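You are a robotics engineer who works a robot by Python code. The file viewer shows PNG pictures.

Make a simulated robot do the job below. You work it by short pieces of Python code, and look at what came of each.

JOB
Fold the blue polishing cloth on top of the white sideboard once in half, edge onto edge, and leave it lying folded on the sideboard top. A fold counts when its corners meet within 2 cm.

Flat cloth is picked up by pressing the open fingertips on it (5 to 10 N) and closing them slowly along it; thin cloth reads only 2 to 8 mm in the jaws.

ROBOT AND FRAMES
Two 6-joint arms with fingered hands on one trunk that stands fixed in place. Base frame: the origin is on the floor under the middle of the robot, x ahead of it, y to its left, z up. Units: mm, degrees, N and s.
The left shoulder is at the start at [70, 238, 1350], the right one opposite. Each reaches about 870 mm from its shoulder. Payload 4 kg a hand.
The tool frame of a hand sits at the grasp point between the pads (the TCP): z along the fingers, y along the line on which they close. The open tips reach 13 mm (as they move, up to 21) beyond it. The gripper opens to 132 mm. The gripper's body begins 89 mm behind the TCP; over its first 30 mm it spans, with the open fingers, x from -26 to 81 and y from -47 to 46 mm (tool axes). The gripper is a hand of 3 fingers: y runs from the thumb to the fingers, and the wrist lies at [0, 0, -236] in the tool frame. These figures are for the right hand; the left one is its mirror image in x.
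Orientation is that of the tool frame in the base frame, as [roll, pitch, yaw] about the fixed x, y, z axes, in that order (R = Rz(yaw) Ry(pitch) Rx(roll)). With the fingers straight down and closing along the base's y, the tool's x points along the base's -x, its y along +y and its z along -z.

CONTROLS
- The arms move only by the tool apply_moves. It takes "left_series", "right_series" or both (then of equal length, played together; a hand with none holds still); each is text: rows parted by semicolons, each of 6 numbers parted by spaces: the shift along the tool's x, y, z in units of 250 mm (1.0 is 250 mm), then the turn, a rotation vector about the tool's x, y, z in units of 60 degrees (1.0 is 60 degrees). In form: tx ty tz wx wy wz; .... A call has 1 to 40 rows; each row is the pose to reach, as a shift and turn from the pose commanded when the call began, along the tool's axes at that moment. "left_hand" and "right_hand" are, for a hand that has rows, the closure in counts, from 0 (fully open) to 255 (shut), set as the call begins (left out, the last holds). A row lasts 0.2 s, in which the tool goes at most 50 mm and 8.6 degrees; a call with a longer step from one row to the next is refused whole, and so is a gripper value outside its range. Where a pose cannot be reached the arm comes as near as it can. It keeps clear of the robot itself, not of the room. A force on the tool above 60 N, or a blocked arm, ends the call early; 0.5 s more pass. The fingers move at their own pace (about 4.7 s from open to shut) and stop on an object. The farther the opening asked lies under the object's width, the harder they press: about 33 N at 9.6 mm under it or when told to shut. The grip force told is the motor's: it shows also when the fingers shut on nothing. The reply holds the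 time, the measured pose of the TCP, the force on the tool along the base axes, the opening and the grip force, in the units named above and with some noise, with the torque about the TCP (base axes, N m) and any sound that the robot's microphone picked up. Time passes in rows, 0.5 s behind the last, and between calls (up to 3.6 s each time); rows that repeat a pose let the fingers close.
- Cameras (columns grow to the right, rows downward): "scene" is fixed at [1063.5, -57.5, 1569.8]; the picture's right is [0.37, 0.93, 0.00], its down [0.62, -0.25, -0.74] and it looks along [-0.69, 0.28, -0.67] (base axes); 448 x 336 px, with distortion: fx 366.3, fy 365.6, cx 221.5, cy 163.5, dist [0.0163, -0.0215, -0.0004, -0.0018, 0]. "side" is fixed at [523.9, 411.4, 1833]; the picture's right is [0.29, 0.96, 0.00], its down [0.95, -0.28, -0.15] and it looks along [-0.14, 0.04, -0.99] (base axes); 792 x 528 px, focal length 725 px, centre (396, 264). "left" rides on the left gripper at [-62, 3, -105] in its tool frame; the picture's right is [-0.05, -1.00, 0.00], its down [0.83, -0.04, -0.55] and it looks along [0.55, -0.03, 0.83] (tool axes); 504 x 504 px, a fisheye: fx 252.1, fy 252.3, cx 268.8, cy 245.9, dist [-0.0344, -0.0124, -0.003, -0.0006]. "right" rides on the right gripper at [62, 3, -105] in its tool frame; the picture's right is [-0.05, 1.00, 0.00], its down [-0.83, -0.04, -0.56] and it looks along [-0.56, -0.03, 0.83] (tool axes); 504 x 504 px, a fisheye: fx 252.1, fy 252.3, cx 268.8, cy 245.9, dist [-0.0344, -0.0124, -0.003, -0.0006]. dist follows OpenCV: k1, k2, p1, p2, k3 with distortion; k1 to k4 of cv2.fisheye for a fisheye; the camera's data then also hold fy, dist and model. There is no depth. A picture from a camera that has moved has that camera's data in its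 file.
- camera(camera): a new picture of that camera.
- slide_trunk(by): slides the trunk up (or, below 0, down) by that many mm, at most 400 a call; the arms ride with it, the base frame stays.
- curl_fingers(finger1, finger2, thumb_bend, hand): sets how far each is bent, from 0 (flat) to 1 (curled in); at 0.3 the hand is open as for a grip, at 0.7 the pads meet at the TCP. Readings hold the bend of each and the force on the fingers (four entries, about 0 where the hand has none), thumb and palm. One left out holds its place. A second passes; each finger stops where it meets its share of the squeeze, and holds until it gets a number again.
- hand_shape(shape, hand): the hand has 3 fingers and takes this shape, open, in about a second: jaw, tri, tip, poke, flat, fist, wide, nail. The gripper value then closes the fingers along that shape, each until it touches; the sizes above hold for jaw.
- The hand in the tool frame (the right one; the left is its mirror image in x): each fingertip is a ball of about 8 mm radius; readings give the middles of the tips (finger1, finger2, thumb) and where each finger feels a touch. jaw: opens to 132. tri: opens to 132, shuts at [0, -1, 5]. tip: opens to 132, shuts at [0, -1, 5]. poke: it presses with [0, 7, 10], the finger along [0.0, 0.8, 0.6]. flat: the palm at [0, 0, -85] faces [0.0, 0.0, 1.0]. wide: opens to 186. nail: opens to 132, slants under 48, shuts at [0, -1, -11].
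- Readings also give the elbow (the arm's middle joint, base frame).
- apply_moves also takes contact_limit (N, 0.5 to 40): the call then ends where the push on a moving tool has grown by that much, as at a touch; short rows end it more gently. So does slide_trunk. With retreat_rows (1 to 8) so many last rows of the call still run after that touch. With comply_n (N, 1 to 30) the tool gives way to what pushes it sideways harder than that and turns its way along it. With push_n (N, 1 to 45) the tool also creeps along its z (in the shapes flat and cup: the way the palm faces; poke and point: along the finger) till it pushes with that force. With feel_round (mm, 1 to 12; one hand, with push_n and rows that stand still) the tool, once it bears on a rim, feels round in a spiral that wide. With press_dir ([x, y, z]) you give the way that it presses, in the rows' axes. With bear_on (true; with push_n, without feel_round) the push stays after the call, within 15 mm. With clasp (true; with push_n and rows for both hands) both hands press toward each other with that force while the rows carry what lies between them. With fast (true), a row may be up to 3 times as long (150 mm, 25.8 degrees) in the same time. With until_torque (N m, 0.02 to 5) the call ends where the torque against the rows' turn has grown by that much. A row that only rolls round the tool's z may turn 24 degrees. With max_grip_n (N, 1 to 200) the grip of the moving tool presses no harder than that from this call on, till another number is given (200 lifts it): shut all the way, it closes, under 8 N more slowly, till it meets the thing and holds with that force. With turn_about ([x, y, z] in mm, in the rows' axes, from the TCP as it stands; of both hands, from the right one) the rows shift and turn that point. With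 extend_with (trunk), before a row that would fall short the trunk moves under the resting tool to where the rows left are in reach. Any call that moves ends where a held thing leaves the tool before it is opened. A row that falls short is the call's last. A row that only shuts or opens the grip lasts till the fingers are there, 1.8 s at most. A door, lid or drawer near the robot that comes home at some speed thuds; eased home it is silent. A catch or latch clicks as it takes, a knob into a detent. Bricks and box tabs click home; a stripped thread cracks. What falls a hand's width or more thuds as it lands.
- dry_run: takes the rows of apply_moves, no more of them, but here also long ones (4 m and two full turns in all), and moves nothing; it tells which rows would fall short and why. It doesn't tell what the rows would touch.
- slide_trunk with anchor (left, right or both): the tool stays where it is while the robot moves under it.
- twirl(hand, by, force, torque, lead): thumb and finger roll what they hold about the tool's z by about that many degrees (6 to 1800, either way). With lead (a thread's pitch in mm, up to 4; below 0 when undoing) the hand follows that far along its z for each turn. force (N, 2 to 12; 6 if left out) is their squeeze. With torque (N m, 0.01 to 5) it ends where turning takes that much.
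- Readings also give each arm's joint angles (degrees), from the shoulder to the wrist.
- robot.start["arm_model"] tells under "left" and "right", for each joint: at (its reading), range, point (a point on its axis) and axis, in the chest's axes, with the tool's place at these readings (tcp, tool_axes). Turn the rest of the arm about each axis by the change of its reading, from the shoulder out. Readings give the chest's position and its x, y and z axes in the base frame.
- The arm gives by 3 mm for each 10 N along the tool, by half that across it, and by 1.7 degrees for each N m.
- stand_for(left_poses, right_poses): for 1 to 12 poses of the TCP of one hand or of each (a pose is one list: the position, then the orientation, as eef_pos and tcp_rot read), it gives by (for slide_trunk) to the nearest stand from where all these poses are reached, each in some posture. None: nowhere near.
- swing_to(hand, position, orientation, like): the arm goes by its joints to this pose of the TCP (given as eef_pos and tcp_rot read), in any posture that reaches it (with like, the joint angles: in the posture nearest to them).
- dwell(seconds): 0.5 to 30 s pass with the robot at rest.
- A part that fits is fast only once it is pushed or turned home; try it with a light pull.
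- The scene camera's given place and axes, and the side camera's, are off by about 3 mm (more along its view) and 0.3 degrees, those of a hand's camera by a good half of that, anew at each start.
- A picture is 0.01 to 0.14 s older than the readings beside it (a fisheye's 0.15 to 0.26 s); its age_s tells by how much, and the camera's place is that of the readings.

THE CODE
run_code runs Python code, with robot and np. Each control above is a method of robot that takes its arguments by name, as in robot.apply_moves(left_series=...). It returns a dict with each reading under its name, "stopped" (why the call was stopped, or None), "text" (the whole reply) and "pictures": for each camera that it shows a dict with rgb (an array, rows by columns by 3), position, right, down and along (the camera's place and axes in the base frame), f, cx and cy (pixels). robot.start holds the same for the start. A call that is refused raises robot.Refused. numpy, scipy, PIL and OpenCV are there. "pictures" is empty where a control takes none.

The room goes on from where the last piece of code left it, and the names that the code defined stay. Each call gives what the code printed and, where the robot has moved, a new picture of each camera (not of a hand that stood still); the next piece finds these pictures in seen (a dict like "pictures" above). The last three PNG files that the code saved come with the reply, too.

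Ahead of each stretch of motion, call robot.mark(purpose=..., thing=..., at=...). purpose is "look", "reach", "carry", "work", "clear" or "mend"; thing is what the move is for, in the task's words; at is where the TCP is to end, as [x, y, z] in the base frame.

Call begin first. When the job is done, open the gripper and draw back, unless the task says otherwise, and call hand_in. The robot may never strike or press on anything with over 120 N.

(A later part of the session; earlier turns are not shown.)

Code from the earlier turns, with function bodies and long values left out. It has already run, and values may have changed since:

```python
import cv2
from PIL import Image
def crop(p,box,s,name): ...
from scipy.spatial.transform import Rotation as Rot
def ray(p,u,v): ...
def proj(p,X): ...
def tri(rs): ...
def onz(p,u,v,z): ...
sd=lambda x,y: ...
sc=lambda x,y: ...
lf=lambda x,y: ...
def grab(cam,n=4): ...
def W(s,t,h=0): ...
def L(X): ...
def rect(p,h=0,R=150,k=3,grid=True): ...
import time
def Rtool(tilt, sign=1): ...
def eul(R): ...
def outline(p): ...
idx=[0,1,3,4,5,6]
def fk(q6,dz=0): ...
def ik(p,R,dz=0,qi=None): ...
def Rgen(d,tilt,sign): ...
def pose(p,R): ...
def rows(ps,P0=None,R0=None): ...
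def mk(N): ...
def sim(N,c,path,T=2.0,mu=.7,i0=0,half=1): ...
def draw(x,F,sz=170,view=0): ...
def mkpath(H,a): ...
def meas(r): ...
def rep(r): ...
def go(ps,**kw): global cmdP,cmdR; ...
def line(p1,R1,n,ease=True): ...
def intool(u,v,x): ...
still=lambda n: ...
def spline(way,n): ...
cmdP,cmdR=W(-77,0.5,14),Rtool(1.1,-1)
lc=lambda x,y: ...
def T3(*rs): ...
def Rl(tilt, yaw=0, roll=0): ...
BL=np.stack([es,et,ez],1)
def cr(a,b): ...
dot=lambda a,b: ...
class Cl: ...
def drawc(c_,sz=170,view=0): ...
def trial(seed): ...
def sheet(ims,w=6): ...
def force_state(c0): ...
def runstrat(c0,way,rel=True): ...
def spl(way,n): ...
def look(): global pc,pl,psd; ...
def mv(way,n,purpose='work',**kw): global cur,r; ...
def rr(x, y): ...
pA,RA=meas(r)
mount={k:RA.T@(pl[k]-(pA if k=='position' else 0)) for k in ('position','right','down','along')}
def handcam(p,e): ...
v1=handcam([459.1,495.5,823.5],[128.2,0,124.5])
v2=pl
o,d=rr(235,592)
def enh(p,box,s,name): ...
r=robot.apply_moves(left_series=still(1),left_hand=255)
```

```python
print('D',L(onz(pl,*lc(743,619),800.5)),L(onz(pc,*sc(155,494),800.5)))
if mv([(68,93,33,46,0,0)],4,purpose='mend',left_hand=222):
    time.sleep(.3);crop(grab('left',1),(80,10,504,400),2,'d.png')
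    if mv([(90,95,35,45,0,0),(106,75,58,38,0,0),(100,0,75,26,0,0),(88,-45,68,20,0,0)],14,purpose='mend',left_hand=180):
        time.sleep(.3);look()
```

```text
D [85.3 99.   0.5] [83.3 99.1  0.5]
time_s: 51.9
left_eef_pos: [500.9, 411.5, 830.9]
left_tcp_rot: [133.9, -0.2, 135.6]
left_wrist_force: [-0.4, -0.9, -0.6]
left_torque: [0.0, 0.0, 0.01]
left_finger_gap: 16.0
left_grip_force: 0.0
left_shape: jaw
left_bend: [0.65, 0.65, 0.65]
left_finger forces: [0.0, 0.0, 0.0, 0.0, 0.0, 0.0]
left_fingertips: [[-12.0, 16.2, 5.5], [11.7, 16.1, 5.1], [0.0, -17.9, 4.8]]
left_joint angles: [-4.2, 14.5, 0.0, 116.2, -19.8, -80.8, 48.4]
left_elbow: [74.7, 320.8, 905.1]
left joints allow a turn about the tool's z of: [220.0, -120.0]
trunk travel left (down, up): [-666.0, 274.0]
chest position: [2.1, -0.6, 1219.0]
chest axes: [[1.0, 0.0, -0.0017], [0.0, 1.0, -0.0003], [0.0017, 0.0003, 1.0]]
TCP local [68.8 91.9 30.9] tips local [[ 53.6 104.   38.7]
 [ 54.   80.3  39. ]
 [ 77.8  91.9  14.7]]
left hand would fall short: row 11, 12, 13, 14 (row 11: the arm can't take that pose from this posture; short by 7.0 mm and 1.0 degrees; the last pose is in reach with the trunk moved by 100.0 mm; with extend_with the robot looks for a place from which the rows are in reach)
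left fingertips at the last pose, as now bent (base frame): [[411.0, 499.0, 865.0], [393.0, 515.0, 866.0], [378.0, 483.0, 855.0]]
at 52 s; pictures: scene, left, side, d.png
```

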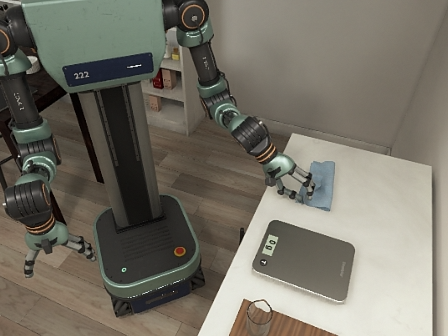

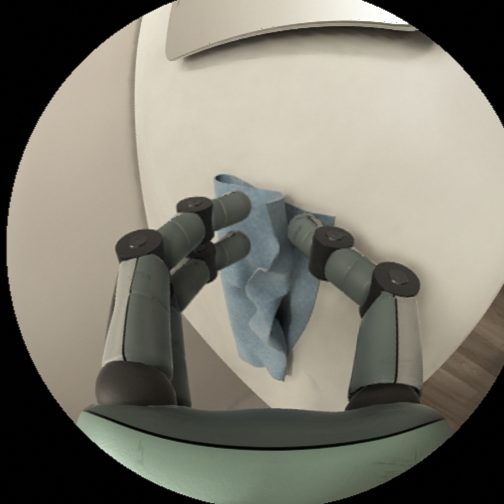

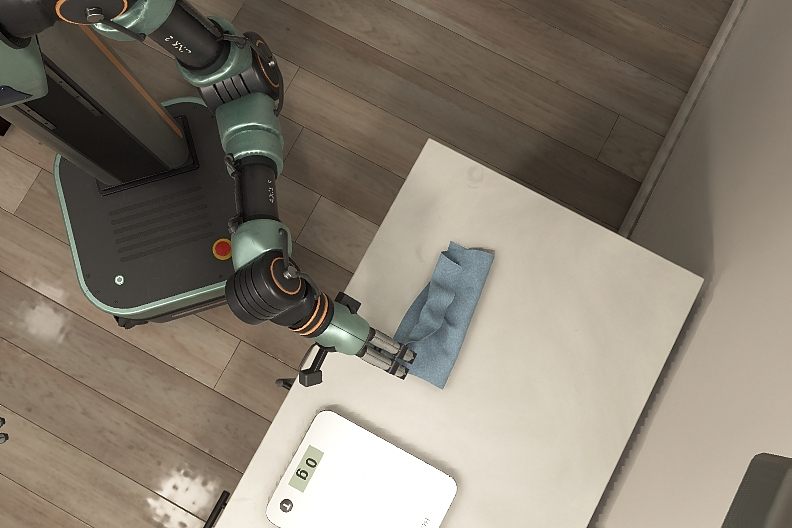

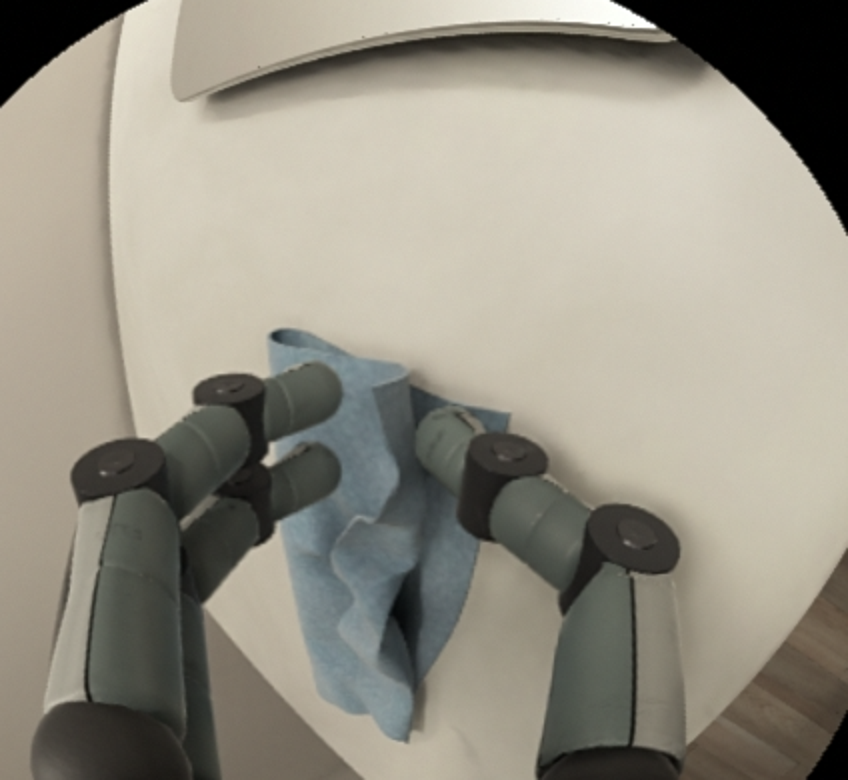

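```python
for dz in (-80,-50,-20):
    print(dz);q=np.array(r['left_joint angles'])[idx]
    for w in [(70,-50,70,10,0,0),(55,-55,18,0,0,0),(30,-55,18,0,0,0),(75,-60,20,0,0,0),(40,-85,75,20,0,0),(10,-95,75,10,0,0),(50,-90,45,40,0,0),(60,-90,25,45,0,0),(60,-90,25,45,15,0),(110,-90,40,45,0,0)]:
        q,e,el=ik(W(*w[:3]),BL@Rl(*w[3:]),dz,q);print(w,q,round(e,1),el)
look()
```

```text
-80
(70, -50, 70, 10, 0, 0) [-19.6  77.  108.5  61.9 -71.3  66.9] 0.0 [  73.7  550.3 1191.1]
(55, -55, 18, 0, 0, 0) [ -2.7  55.2  90.4  55.2 -87.5  45.9] 0.0 [  91.   501.4 1085.2]
(30, -55, 18, 0, 0, 0) [  3.3  52.3  83.9  52.2 -89.5  40.8] 0.0 [ 110.9  491.8 1075.4]
(75, -60, 20, 0, 0, 0) [ -8.7  59.5  95.6  58.9 -84.1  50.5] 0.0 [  74.7  514.3 1103.9]
(40, -85, 75, 20, 0, 0) [-32.   90.  107.7  56.6 -55.5  78.8] 18.5 [  95.2  558.6 1253.5]
(10, -95, 75, 10, 0, 0) [-34.7  97.8  95.5  83.5 -49.1  58.8] 0.0 [ 119.2  555.6 1288. ]
(50, -90, 45, 40, 0, 0) [-49.4  90.  117.2  11.  -55.8 117.1] 4.1 [  89.3  558.6 1246.6]
(60, -90, 25, 45, 0, 0) [-40.9  65.6 116.6  -1.1 -59.8  98.5] 0.0 [   5.9  530.1 1149.7]
(60, -90, 25, 45, 15, 0) [-27.7  49.  115.1  -3.2 -75.5  89.9] 0.0 [  -1.6  479.8 1069. ]
(110, -90, 40, 45, 0, 0) [-51.3  74.3 126.3  -5.2 -66.7 112.5] 0.0 [  20.9  546.7 1191.7]
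-50
(70, -50, 70, 10, 0, 0) [-15.6  65.9 105.4  54.  -76.1  61.6] 0.0 [  63.4  530.8 1165.3]
(55, -55, 18, 0, 0, 0) [ -1.7  50.6  86.4  50.8 -86.   42.8] 0.0 [  93.6  485.9 1095.1]
(30, -55, 18, 0, 0, 0) [  4.1  48.5  79.8  48.4 -87.2  38. ] 0.0 [ 114.7  478.  1089.4]
(75, -60, 20, 0, 0, 0) [ -7.2  53.9  91.7  53.7 -83.8  47. ] 0.0 [  75.8  496.9 1107.9]
(40, -85, 75, 20, 0, 0) [-36.8  90.  106.7  53.5 -49.6  81.3] 4.3 [  93.8  558.6 1281.4]
(10, -95, 75, 10, 0, 0) [-49.8 109.6  92.5  92.9 -33.6  60.5] 0.0 [ 171.3  540.  1345.9]
(50, -90, 45, 40, 0, 0) [-66.  111.  113.5   5.3 -51.1 146.3] 3.1 [ 186.9  537.4 1318.6]
(60, -90, 25, 45, 0, 0) [-66.  104.7 115.3  -2.1 -54.5 145.2] 29.7 [ 156.5  548.1 1305.1]
(60, -90, 25, 45, 15, 0) [-66.  115.7 116.1  15.5 -58.3 156.1] 44.4 [ 208.9  527.  1328.4]
(110, -90, 40, 45, 0, 0) [-66.   98.8 123.7  -5.3 -63.2 141.3] 22.0 [ 127.1  554.8 1292. ]
-20
(70, -50, 70, 10, 0, 0) [-13.5  58.3 101.8  48.  -77.3  57.2] 0.0 [  59.4  510.7 1158.4]
(55, -55, 18, 0, 0, 0) [ -0.5  46.4  81.9  46.8 -83.9  39.7] 0.0 [  97.9  470.3 1108.1]
(30, -55, 18, 0, 0, 0) [  5.2  44.8  75.   44.9 -84.5  35. ] 0.0 [ 120.2  464.1 1105.6]
(75, -60, 20, 0, 0, 0) [ -5.7  48.9  87.3  49.1 -82.5  43.6] 0.0 [  78.7  479.7 1116.7]
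(40, -85, 75, 20, 0, 0) [-26.4  71.1 103.7  45.5 -59.8  68.3] 0.0 [  50.6  541.4 1223. ]
(10, -95, 75, 10, 0, 0) [-10.4  62.9  89.   55.7 -72.1  46.6] 0.0 [  72.9  523.5 1180.4]
(50, -90, 45, 40, 0, 0) [-32.7  55.2 108.2   4.7 -55.7  82.7] 0.0 [  -3.8  501.4 1159.3]
(60, -90, 25, 45, 0, 0) [-32.4  45.7 106.1  -8.3 -53.1  82.5] 0.0 [ -24.7  467.6 1124.3]
(60, -90, 25, 45, 15, 0) [-24.   36.7 104.6 -12.1 -67.   84.1] 0.0 [  -7.2  429.6 1082.2]
(110, -90, 40, 45, 0, 0) [-40.3  46.3 115.8 -13.  -58.3  88.2] 0.0 [ -50.6  469.8 1141. ]
at 52 s; pictures: a.png, b.png, c.png
```

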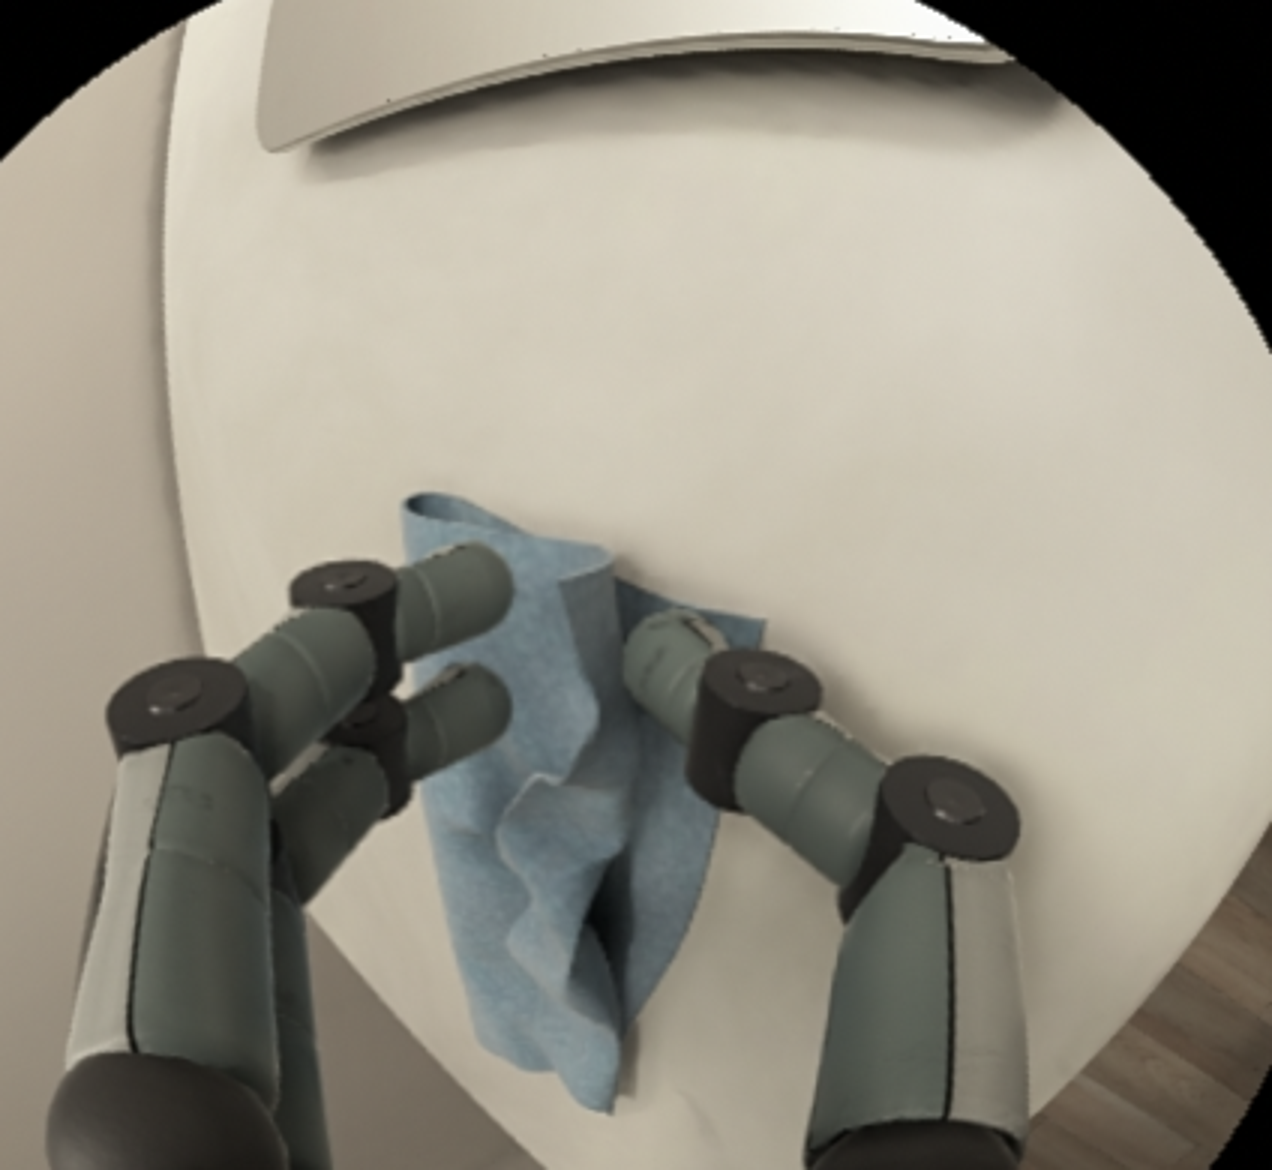

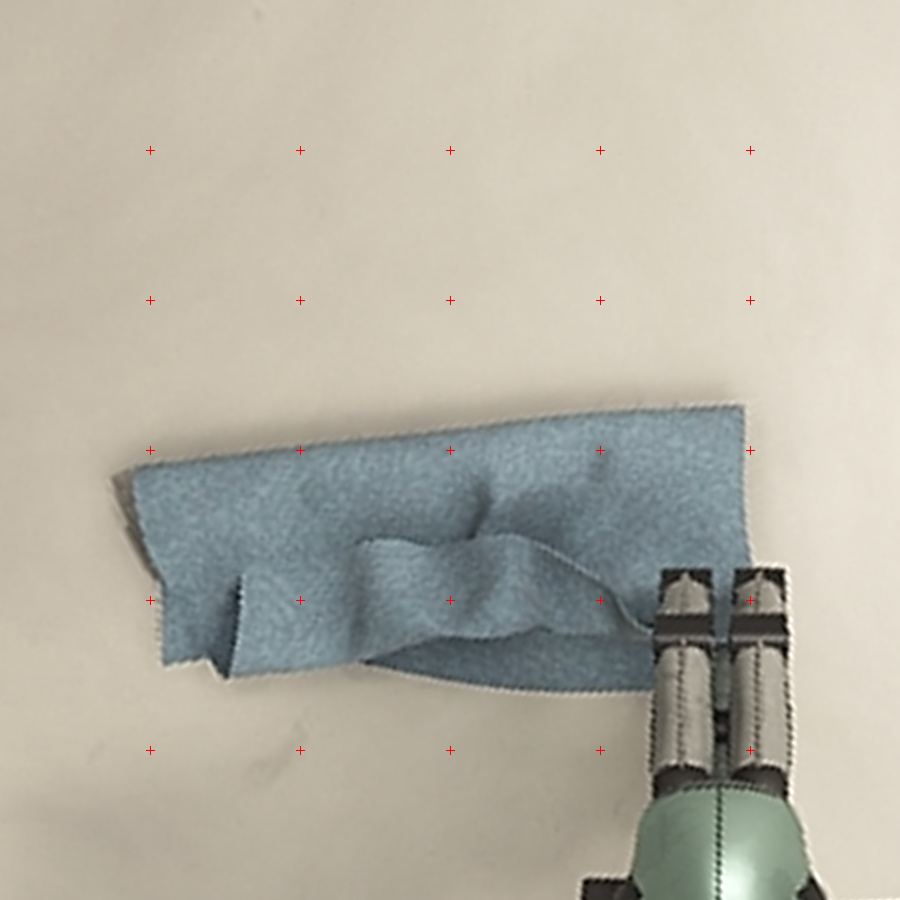

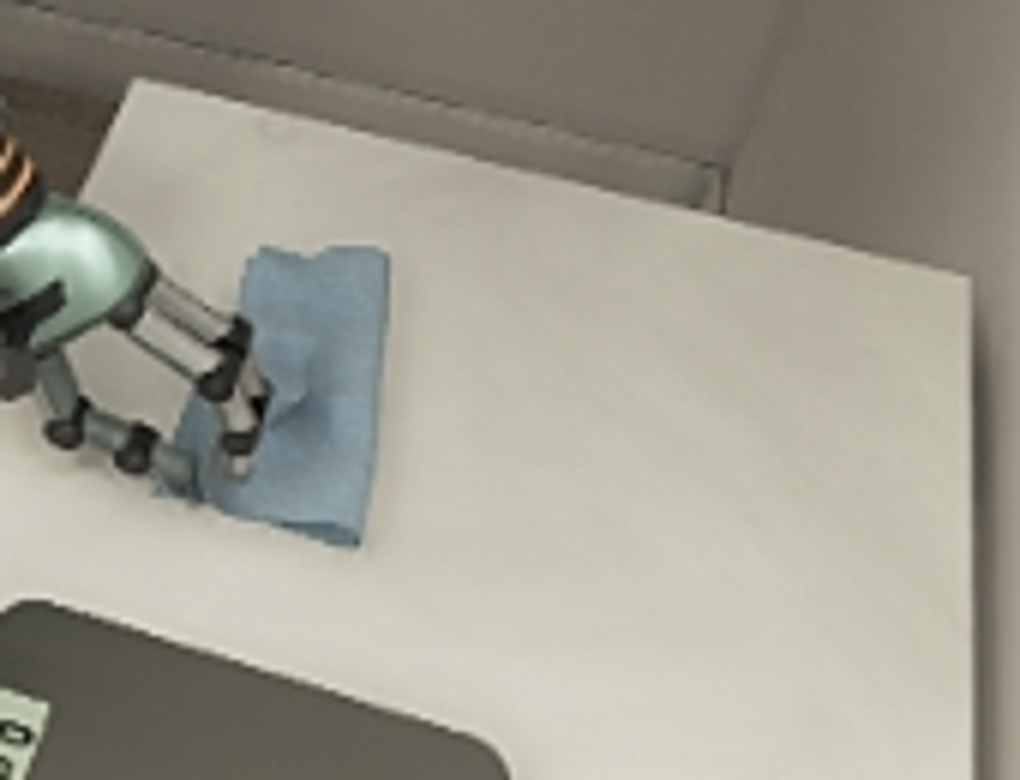

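```python
pl7=pl
robot.mark(purpose='mend',thing='blue polishing cloth',at=[float(x) for x in W(62,-52,58)])
r=robot.slide_trunk(by=110);rep(r)
cmdP=cmdP+[0,0,110];cur=(68,93,143,46,0,0)
time.sleep(.3);pl8=grab('left',4)
if mv([(66,10,105,20,0,0),(60,-54,58,0,0,0)],13,purpose='mend',left_hand=165):
    time.sleep(.3);look();enh(pl8,(190,130,330,330),6,'b.png');enh(grab('left',6),(170,100,370,330),5,'c.png')
```

```text
time_s: 53.8
left_eef_pos: [501.5, 411.8, 939.0]
left_tcp_rot: [134.0, -0.2, 135.6]
left_wrist_force: [0.1, -0.4, 0.1]
left_torque: [0.0, -0.01, -0.03]
left_finger_gap: 16.1
left_grip_force: 0.0
left_shape: jaw
left_bend: [0.65, 0.65, 0.65]
left_finger forces: [0.1, 0.0, 0.0, 0.0, 0.0, 0.0]
left_fingertips: [[-12.0, 16.2, 5.5], [11.7, 16.1, 5.1], [0.0, -17.9, 4.8]]
left_joint angles: [-4.1, 14.3, 0.0, 116.0, -20.0, -80.8, 48.3]
left_elbow: [77.3, 318.1, 1019.1]
trunk travel left (down, up): [-776.0, 164.0]
chest position: [1.8, -0.2, 1329.2]
chest axes: [[1.0, 0.0, -0.0019], [0.0, 1.0, -0.0004], [0.0019, 0.0004, 1.0]]
TCP local [ 68.2  92.2 139. ] tips local [[ 53.  104.2 146.8]
 [ 53.3  80.5 147.1]
 [ 77.2  92.1 122.8]]
time_s: 56.9
left_eef_pos: [403.1, 522.4, 855.0]
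left_tcp_rot: [179.9, 0.0, 135.7]
left_wrist_force: [0.8, -0.2, -0.1]
left_torque: [0.02, -0.04, 0.01]
left_finger_gap: 45.0
left_grip_force: 0.0
left_shape: jaw
left_bend: [0.56, 0.56, 0.56]
left_finger forces: [0.0, 0.0, 0.0, 0.1, 0.0, 0.0]
left_fingertips: [[-11.9, 31.6, 6.0], [12.0, 31.2, 5.3], [-0.6, -32.2, 3.6]]
left_joint angles: [-3.5, 52.6, 0.0, 89.0, 52.5, -85.8, 44.9]
left_elbow: [89.0, 492.7, 1131.4]
left joints allow a turn about the tool's z of: [210.0, -120.0]
trunk travel left (down, up): [-776.0, 164.0]
chest position: [3.1, 1.6, 1328.8]
chest axes: [[1.0, 0.0, -0.0018], [0.0, 1.0, -0.001], [0.0018, 0.001, 1.0]]
TCP local [ 58.  -55.5  55. ] tips local [[ 26.3 -43.7  49.1]
 [ 26.8 -67.6  49.8]
 [ 90.2 -54.9  51.3]]
at 57 s; pictures: scene, right, left, side, a.png, b.png, c.png
```

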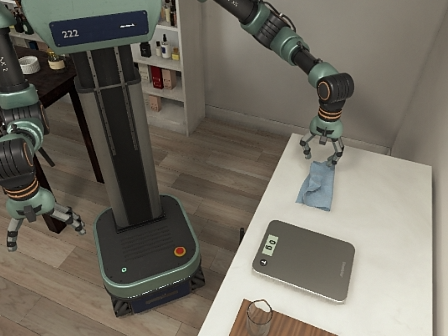

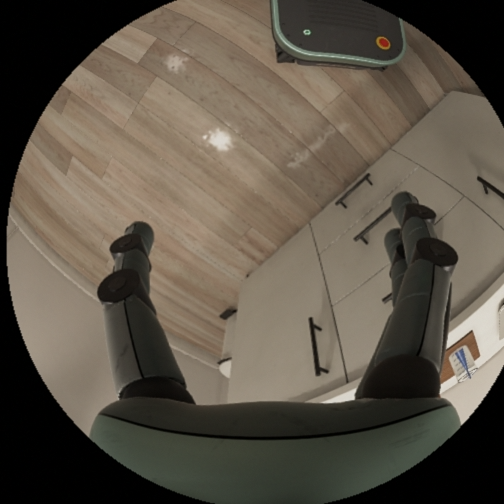

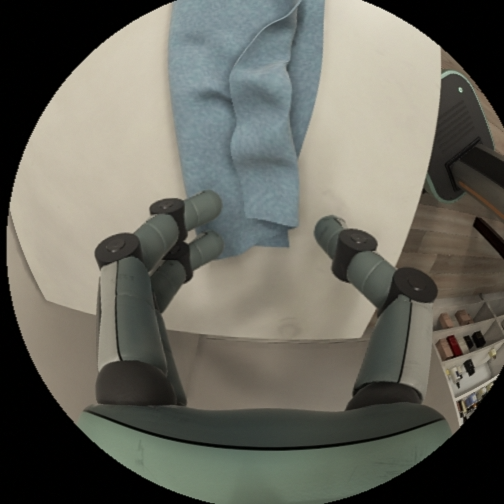

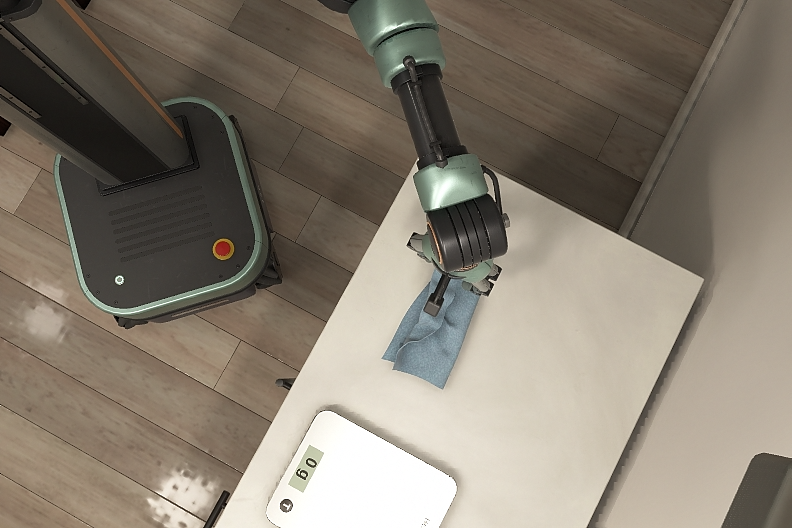

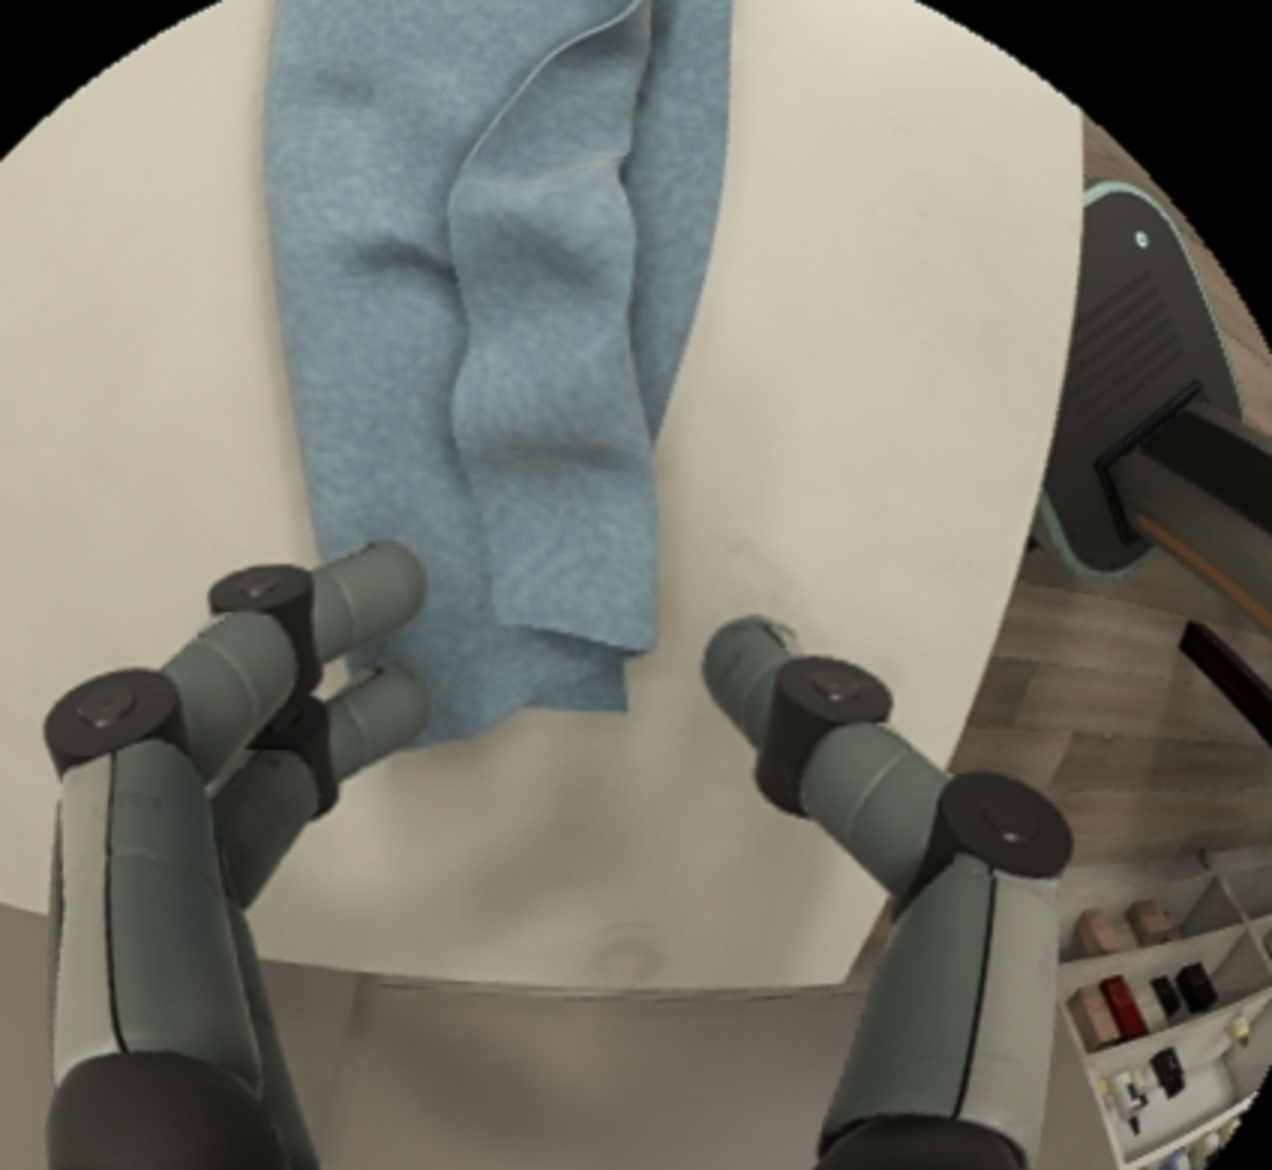

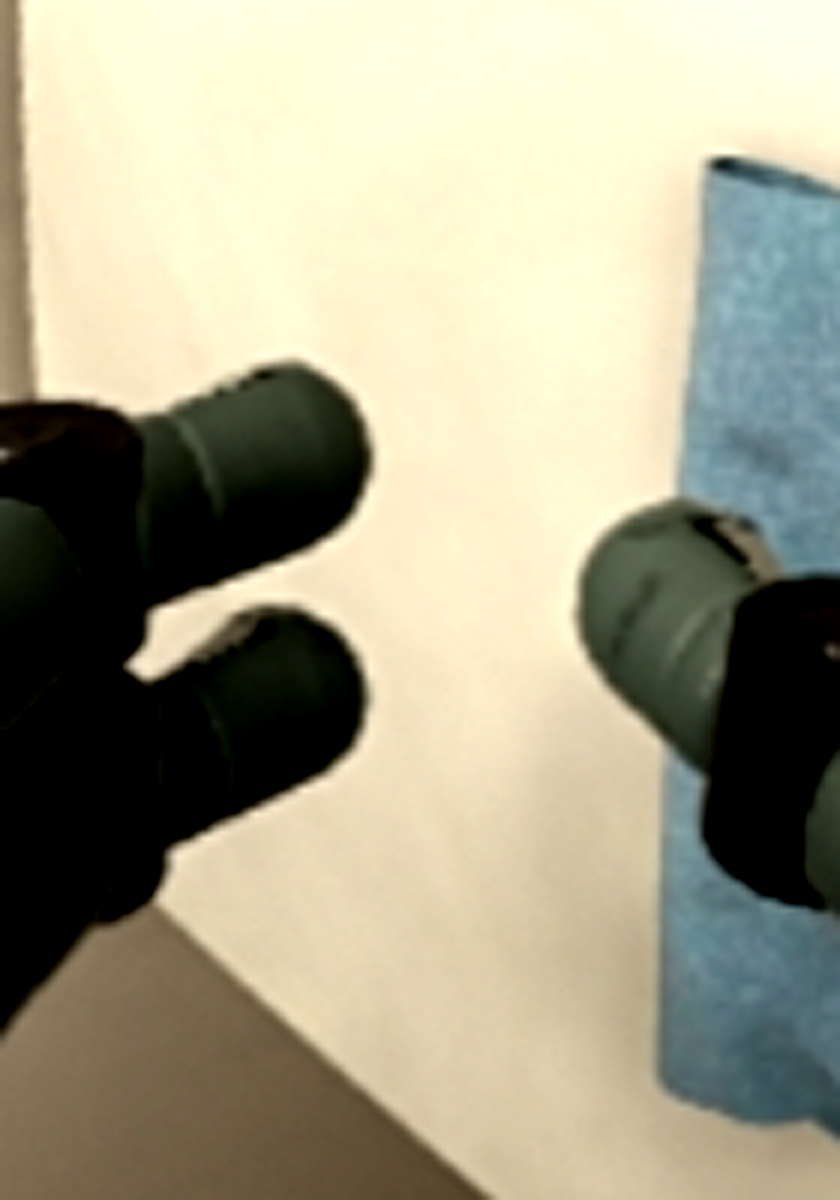

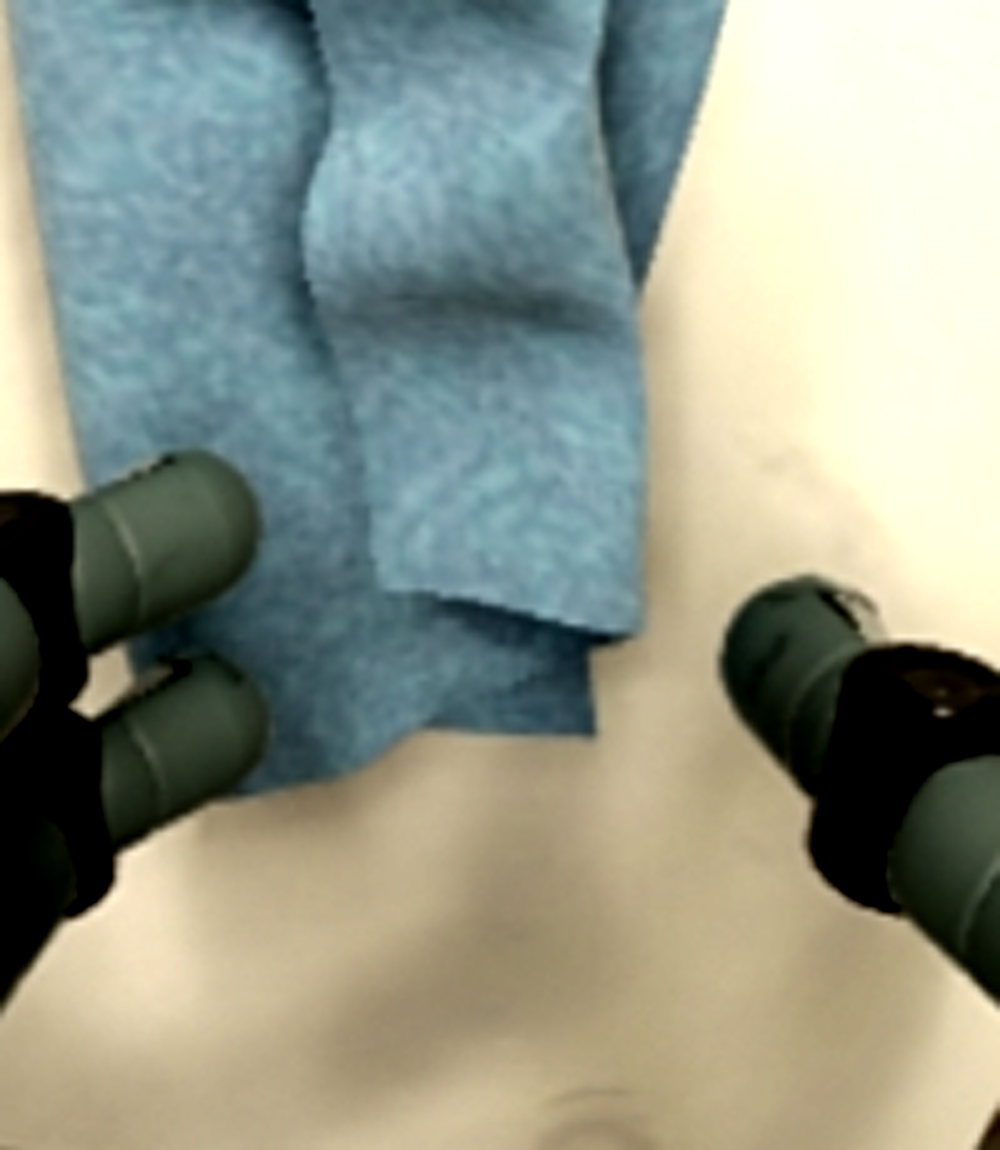

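```python
pl9=pl;ps9=psd;pc9=pc
print('A',L(onz(pl9,*lc(627,711),800.5)),T3(ray(pl9,*lc(627,711)),rr(164,664)))
print('B',T3(ray(pl9,*lc(499,622)),rr(243,570)))
print('Bridge',T3(ray(pl9,*lc(654,650)),rr(229,678)))
box=(295,145,400,335);k=6
a=cv2.resize(pl8['rgb'][box[1]:box[3],box[0]:box[2]].astype(np.float32),None,fx=k,fy=k,interpolation=cv2.INTER_CUBIC);a=np.clip((a-60)*2.1,0,255).astype(np.uint8)
b=a.copy()
box2=(215,250,310,395);k2=8
c=cv2.resize(pl7['rgb'][box2[1]:box2[3],box2[0]:box2[2]].astype(np.float32),None,fx=k2,fy=k2,interpolation=cv2.INTER_CUBIC);c=np.clip((c-60)*2.1,0,255).astype(np.uint8);c2=c.copy()
for px in ((499,622),(483,520),(452,410),(627,711)):
  for h in (0,5,10,15,20,25,30):
    X=onz(pl9,*lc(*px),800+h)
    if px[0]==499: print(h,L(X))
    u=(proj(pl8,X)[0]+.5-box[:2])*k;cv2.circle(b,(int(u[0]),int(u[1])),3,(255,0,0) if h%10==0 else (255,255,0),-1)
    u=(proj(pl7,X)[0]+.5-box2[:2])*k2;cv2.circle(c2,(int(u[0]),int(u[1])),3,(255,0,0) if h%10==0 else (255,255,0),-1)
Image.fromarray(np.hstack([a,b])).save('a.png');Image.fromarray(np.hstack([c,c2])).save('b.png');Image.fromarray(rect(psd,h=3)).save('c.png')
```

```text
A [  76.1 -100.     0.5] (array([ 72.9, -93.3,  11.2]), [1.8, 1.8])
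B (array([ 42.4, -66.9,  17.6]), [2.3, 2.3])
Bridge (array([ 76.5, -69.8,  23. ]), [1.0, 1.0])
0 [ 43.3 -76.5   0. ]
5 [ 43.7 -73.9   5. ]
10 [ 44.1 -71.3  10. ]
15 [ 44.5 -68.7  15. ]
20 [ 44.9 -66.1  20. ]
25 [ 45.2 -63.5  25. ]
30 [ 45.6 -60.9  30. ]
at 57 s; pictures: a.png, b.png, c.png
```

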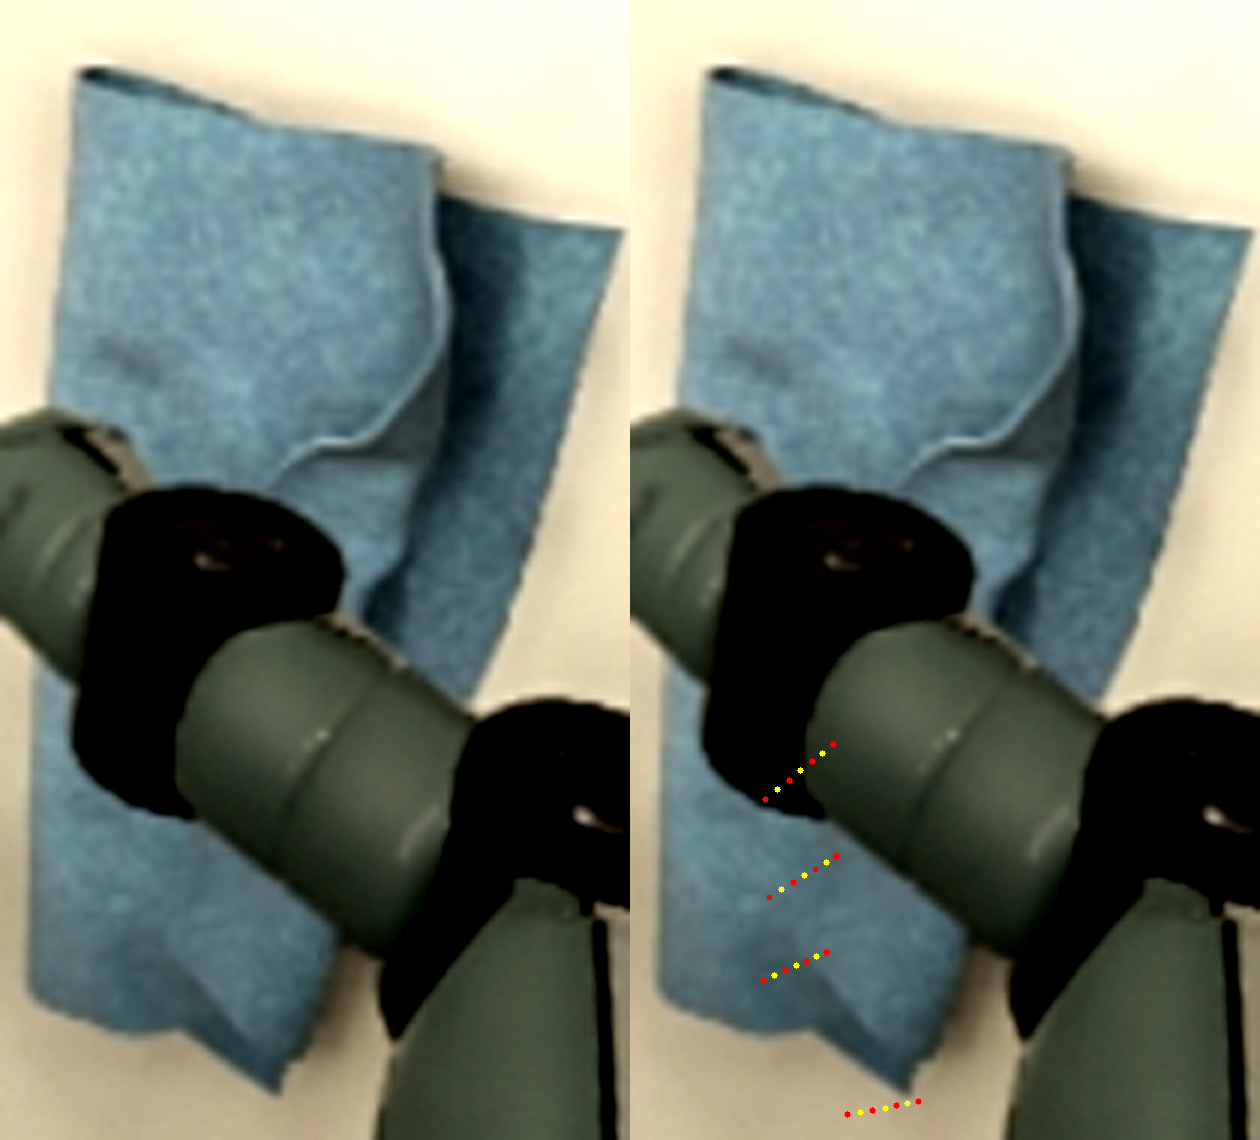

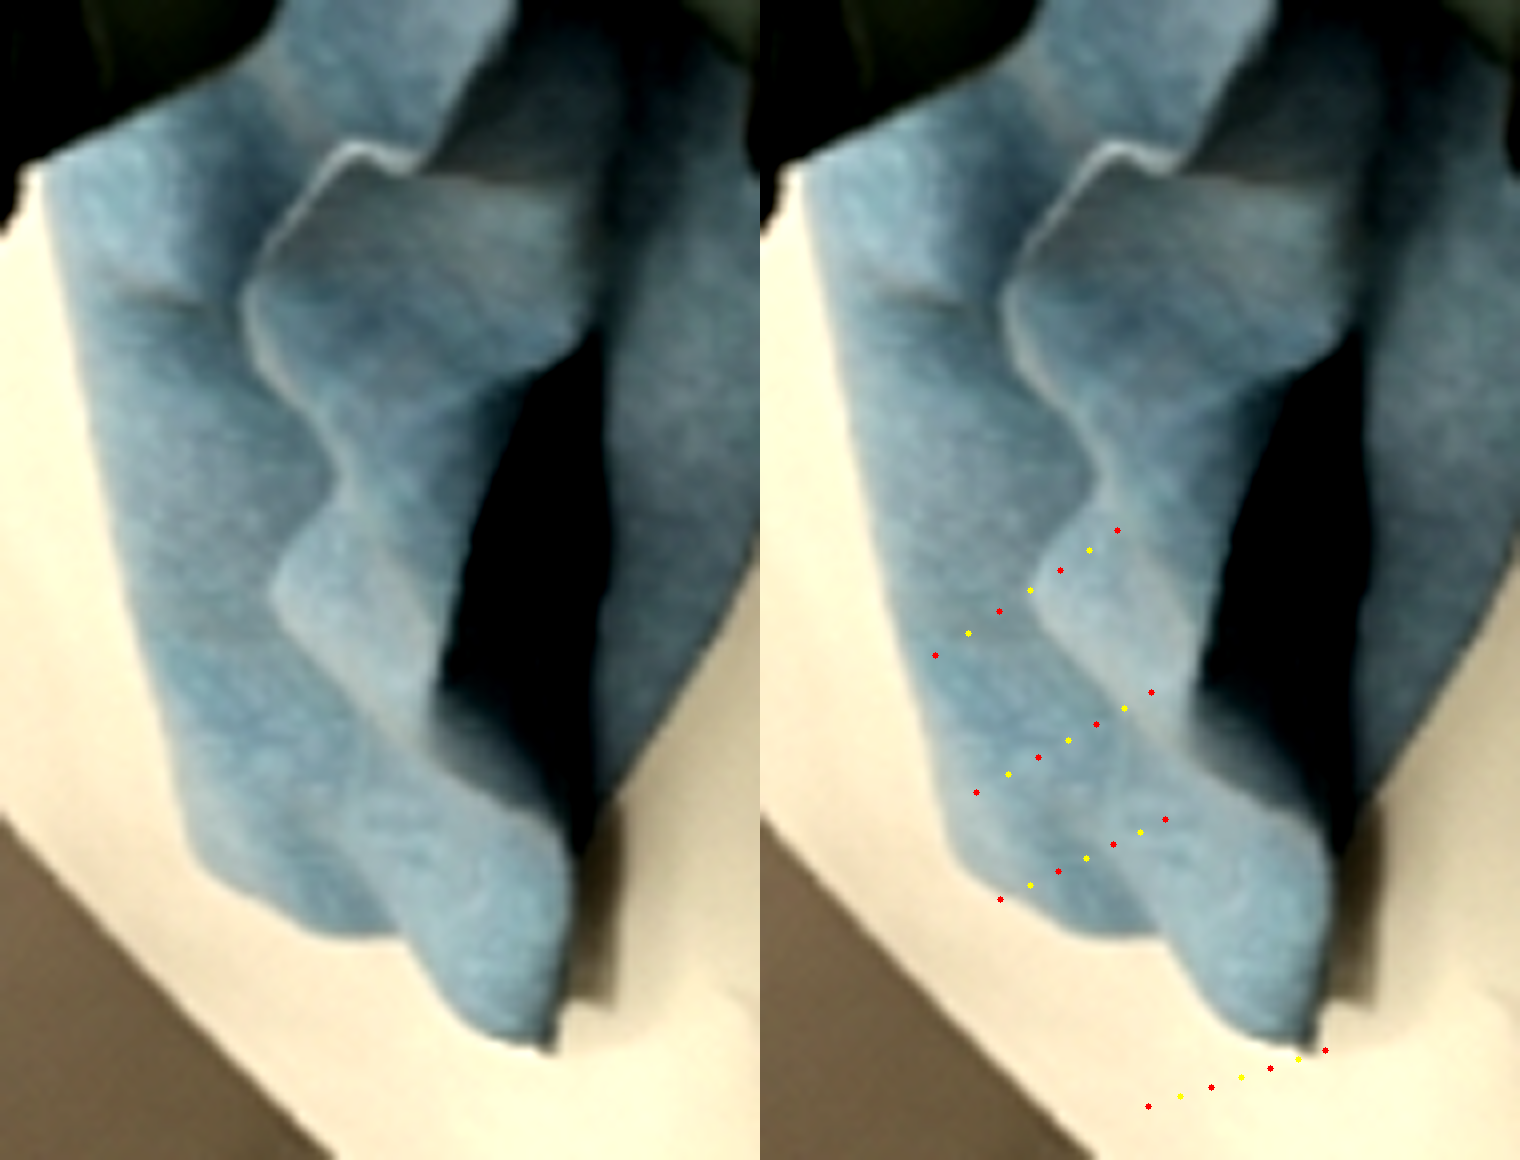

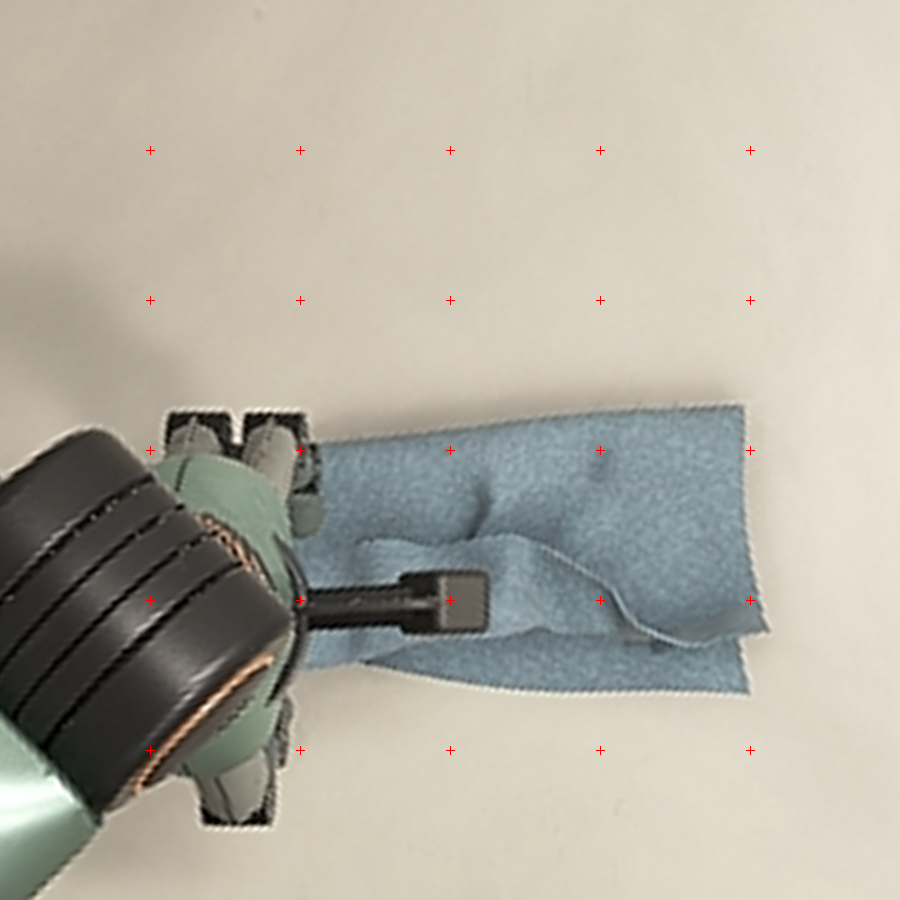

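```python
if mv([(61.5,-53.5,32,0,0,0),(63,-53.5,22.5,0,0,0),(70,-53.5,21.5,0,0,0),(93,-53.5,21.5,0,0,0)],15,purpose='mend'):
    time.sleep(.3);look()
```

```text
time_s: 60.1
left_eef_pos: [380.4, 497.5, 818.6]
left_tcp_rot: [179.9, 0.0, 135.7]
left_wrist_force: [-0.5, 0.0, 1.5]
left_torque: [0.01, -0.01, 0.01]
left_finger_gap: 45.0
left_grip_force: 0.0
left_shape: jaw
left_bend: [0.56, 0.56, 0.56]
left_finger forces: [0.1, 0.1, 0.0, 0.0, 0.0, 0.0]
left_fingertips: [[-11.9, 31.6, 6.0], [12.0, 31.2, 5.3], [-0.6, -32.2, 3.6]]
left_joint angles: [-8.8, 49.2, 0.0, 91.6, 48.8, -82.1, 47.0]
left_elbow: [68.5, 483.1, 1116.9]
left joints allow a turn about the tool's z of: [210.0, -120.0]
trunk travel left (down, up): [-776.0, 164.0]
chest position: [2.9, 1.5, 1328.8]
chest axes: [[1.0, 0.0, -0.0017], [0.0, 1.0, -0.0009], [0.0017, 0.0009, 1.0]]
TCP local [ 91.6 -54.3  18.6] tips local [[ 60.  -42.5  12.7]
 [ 60.5 -66.4  13.4]
 [123.8 -53.7  14.9]]
at 60 s; pictures: scene, left, side, a.png, b.png, c.png
```

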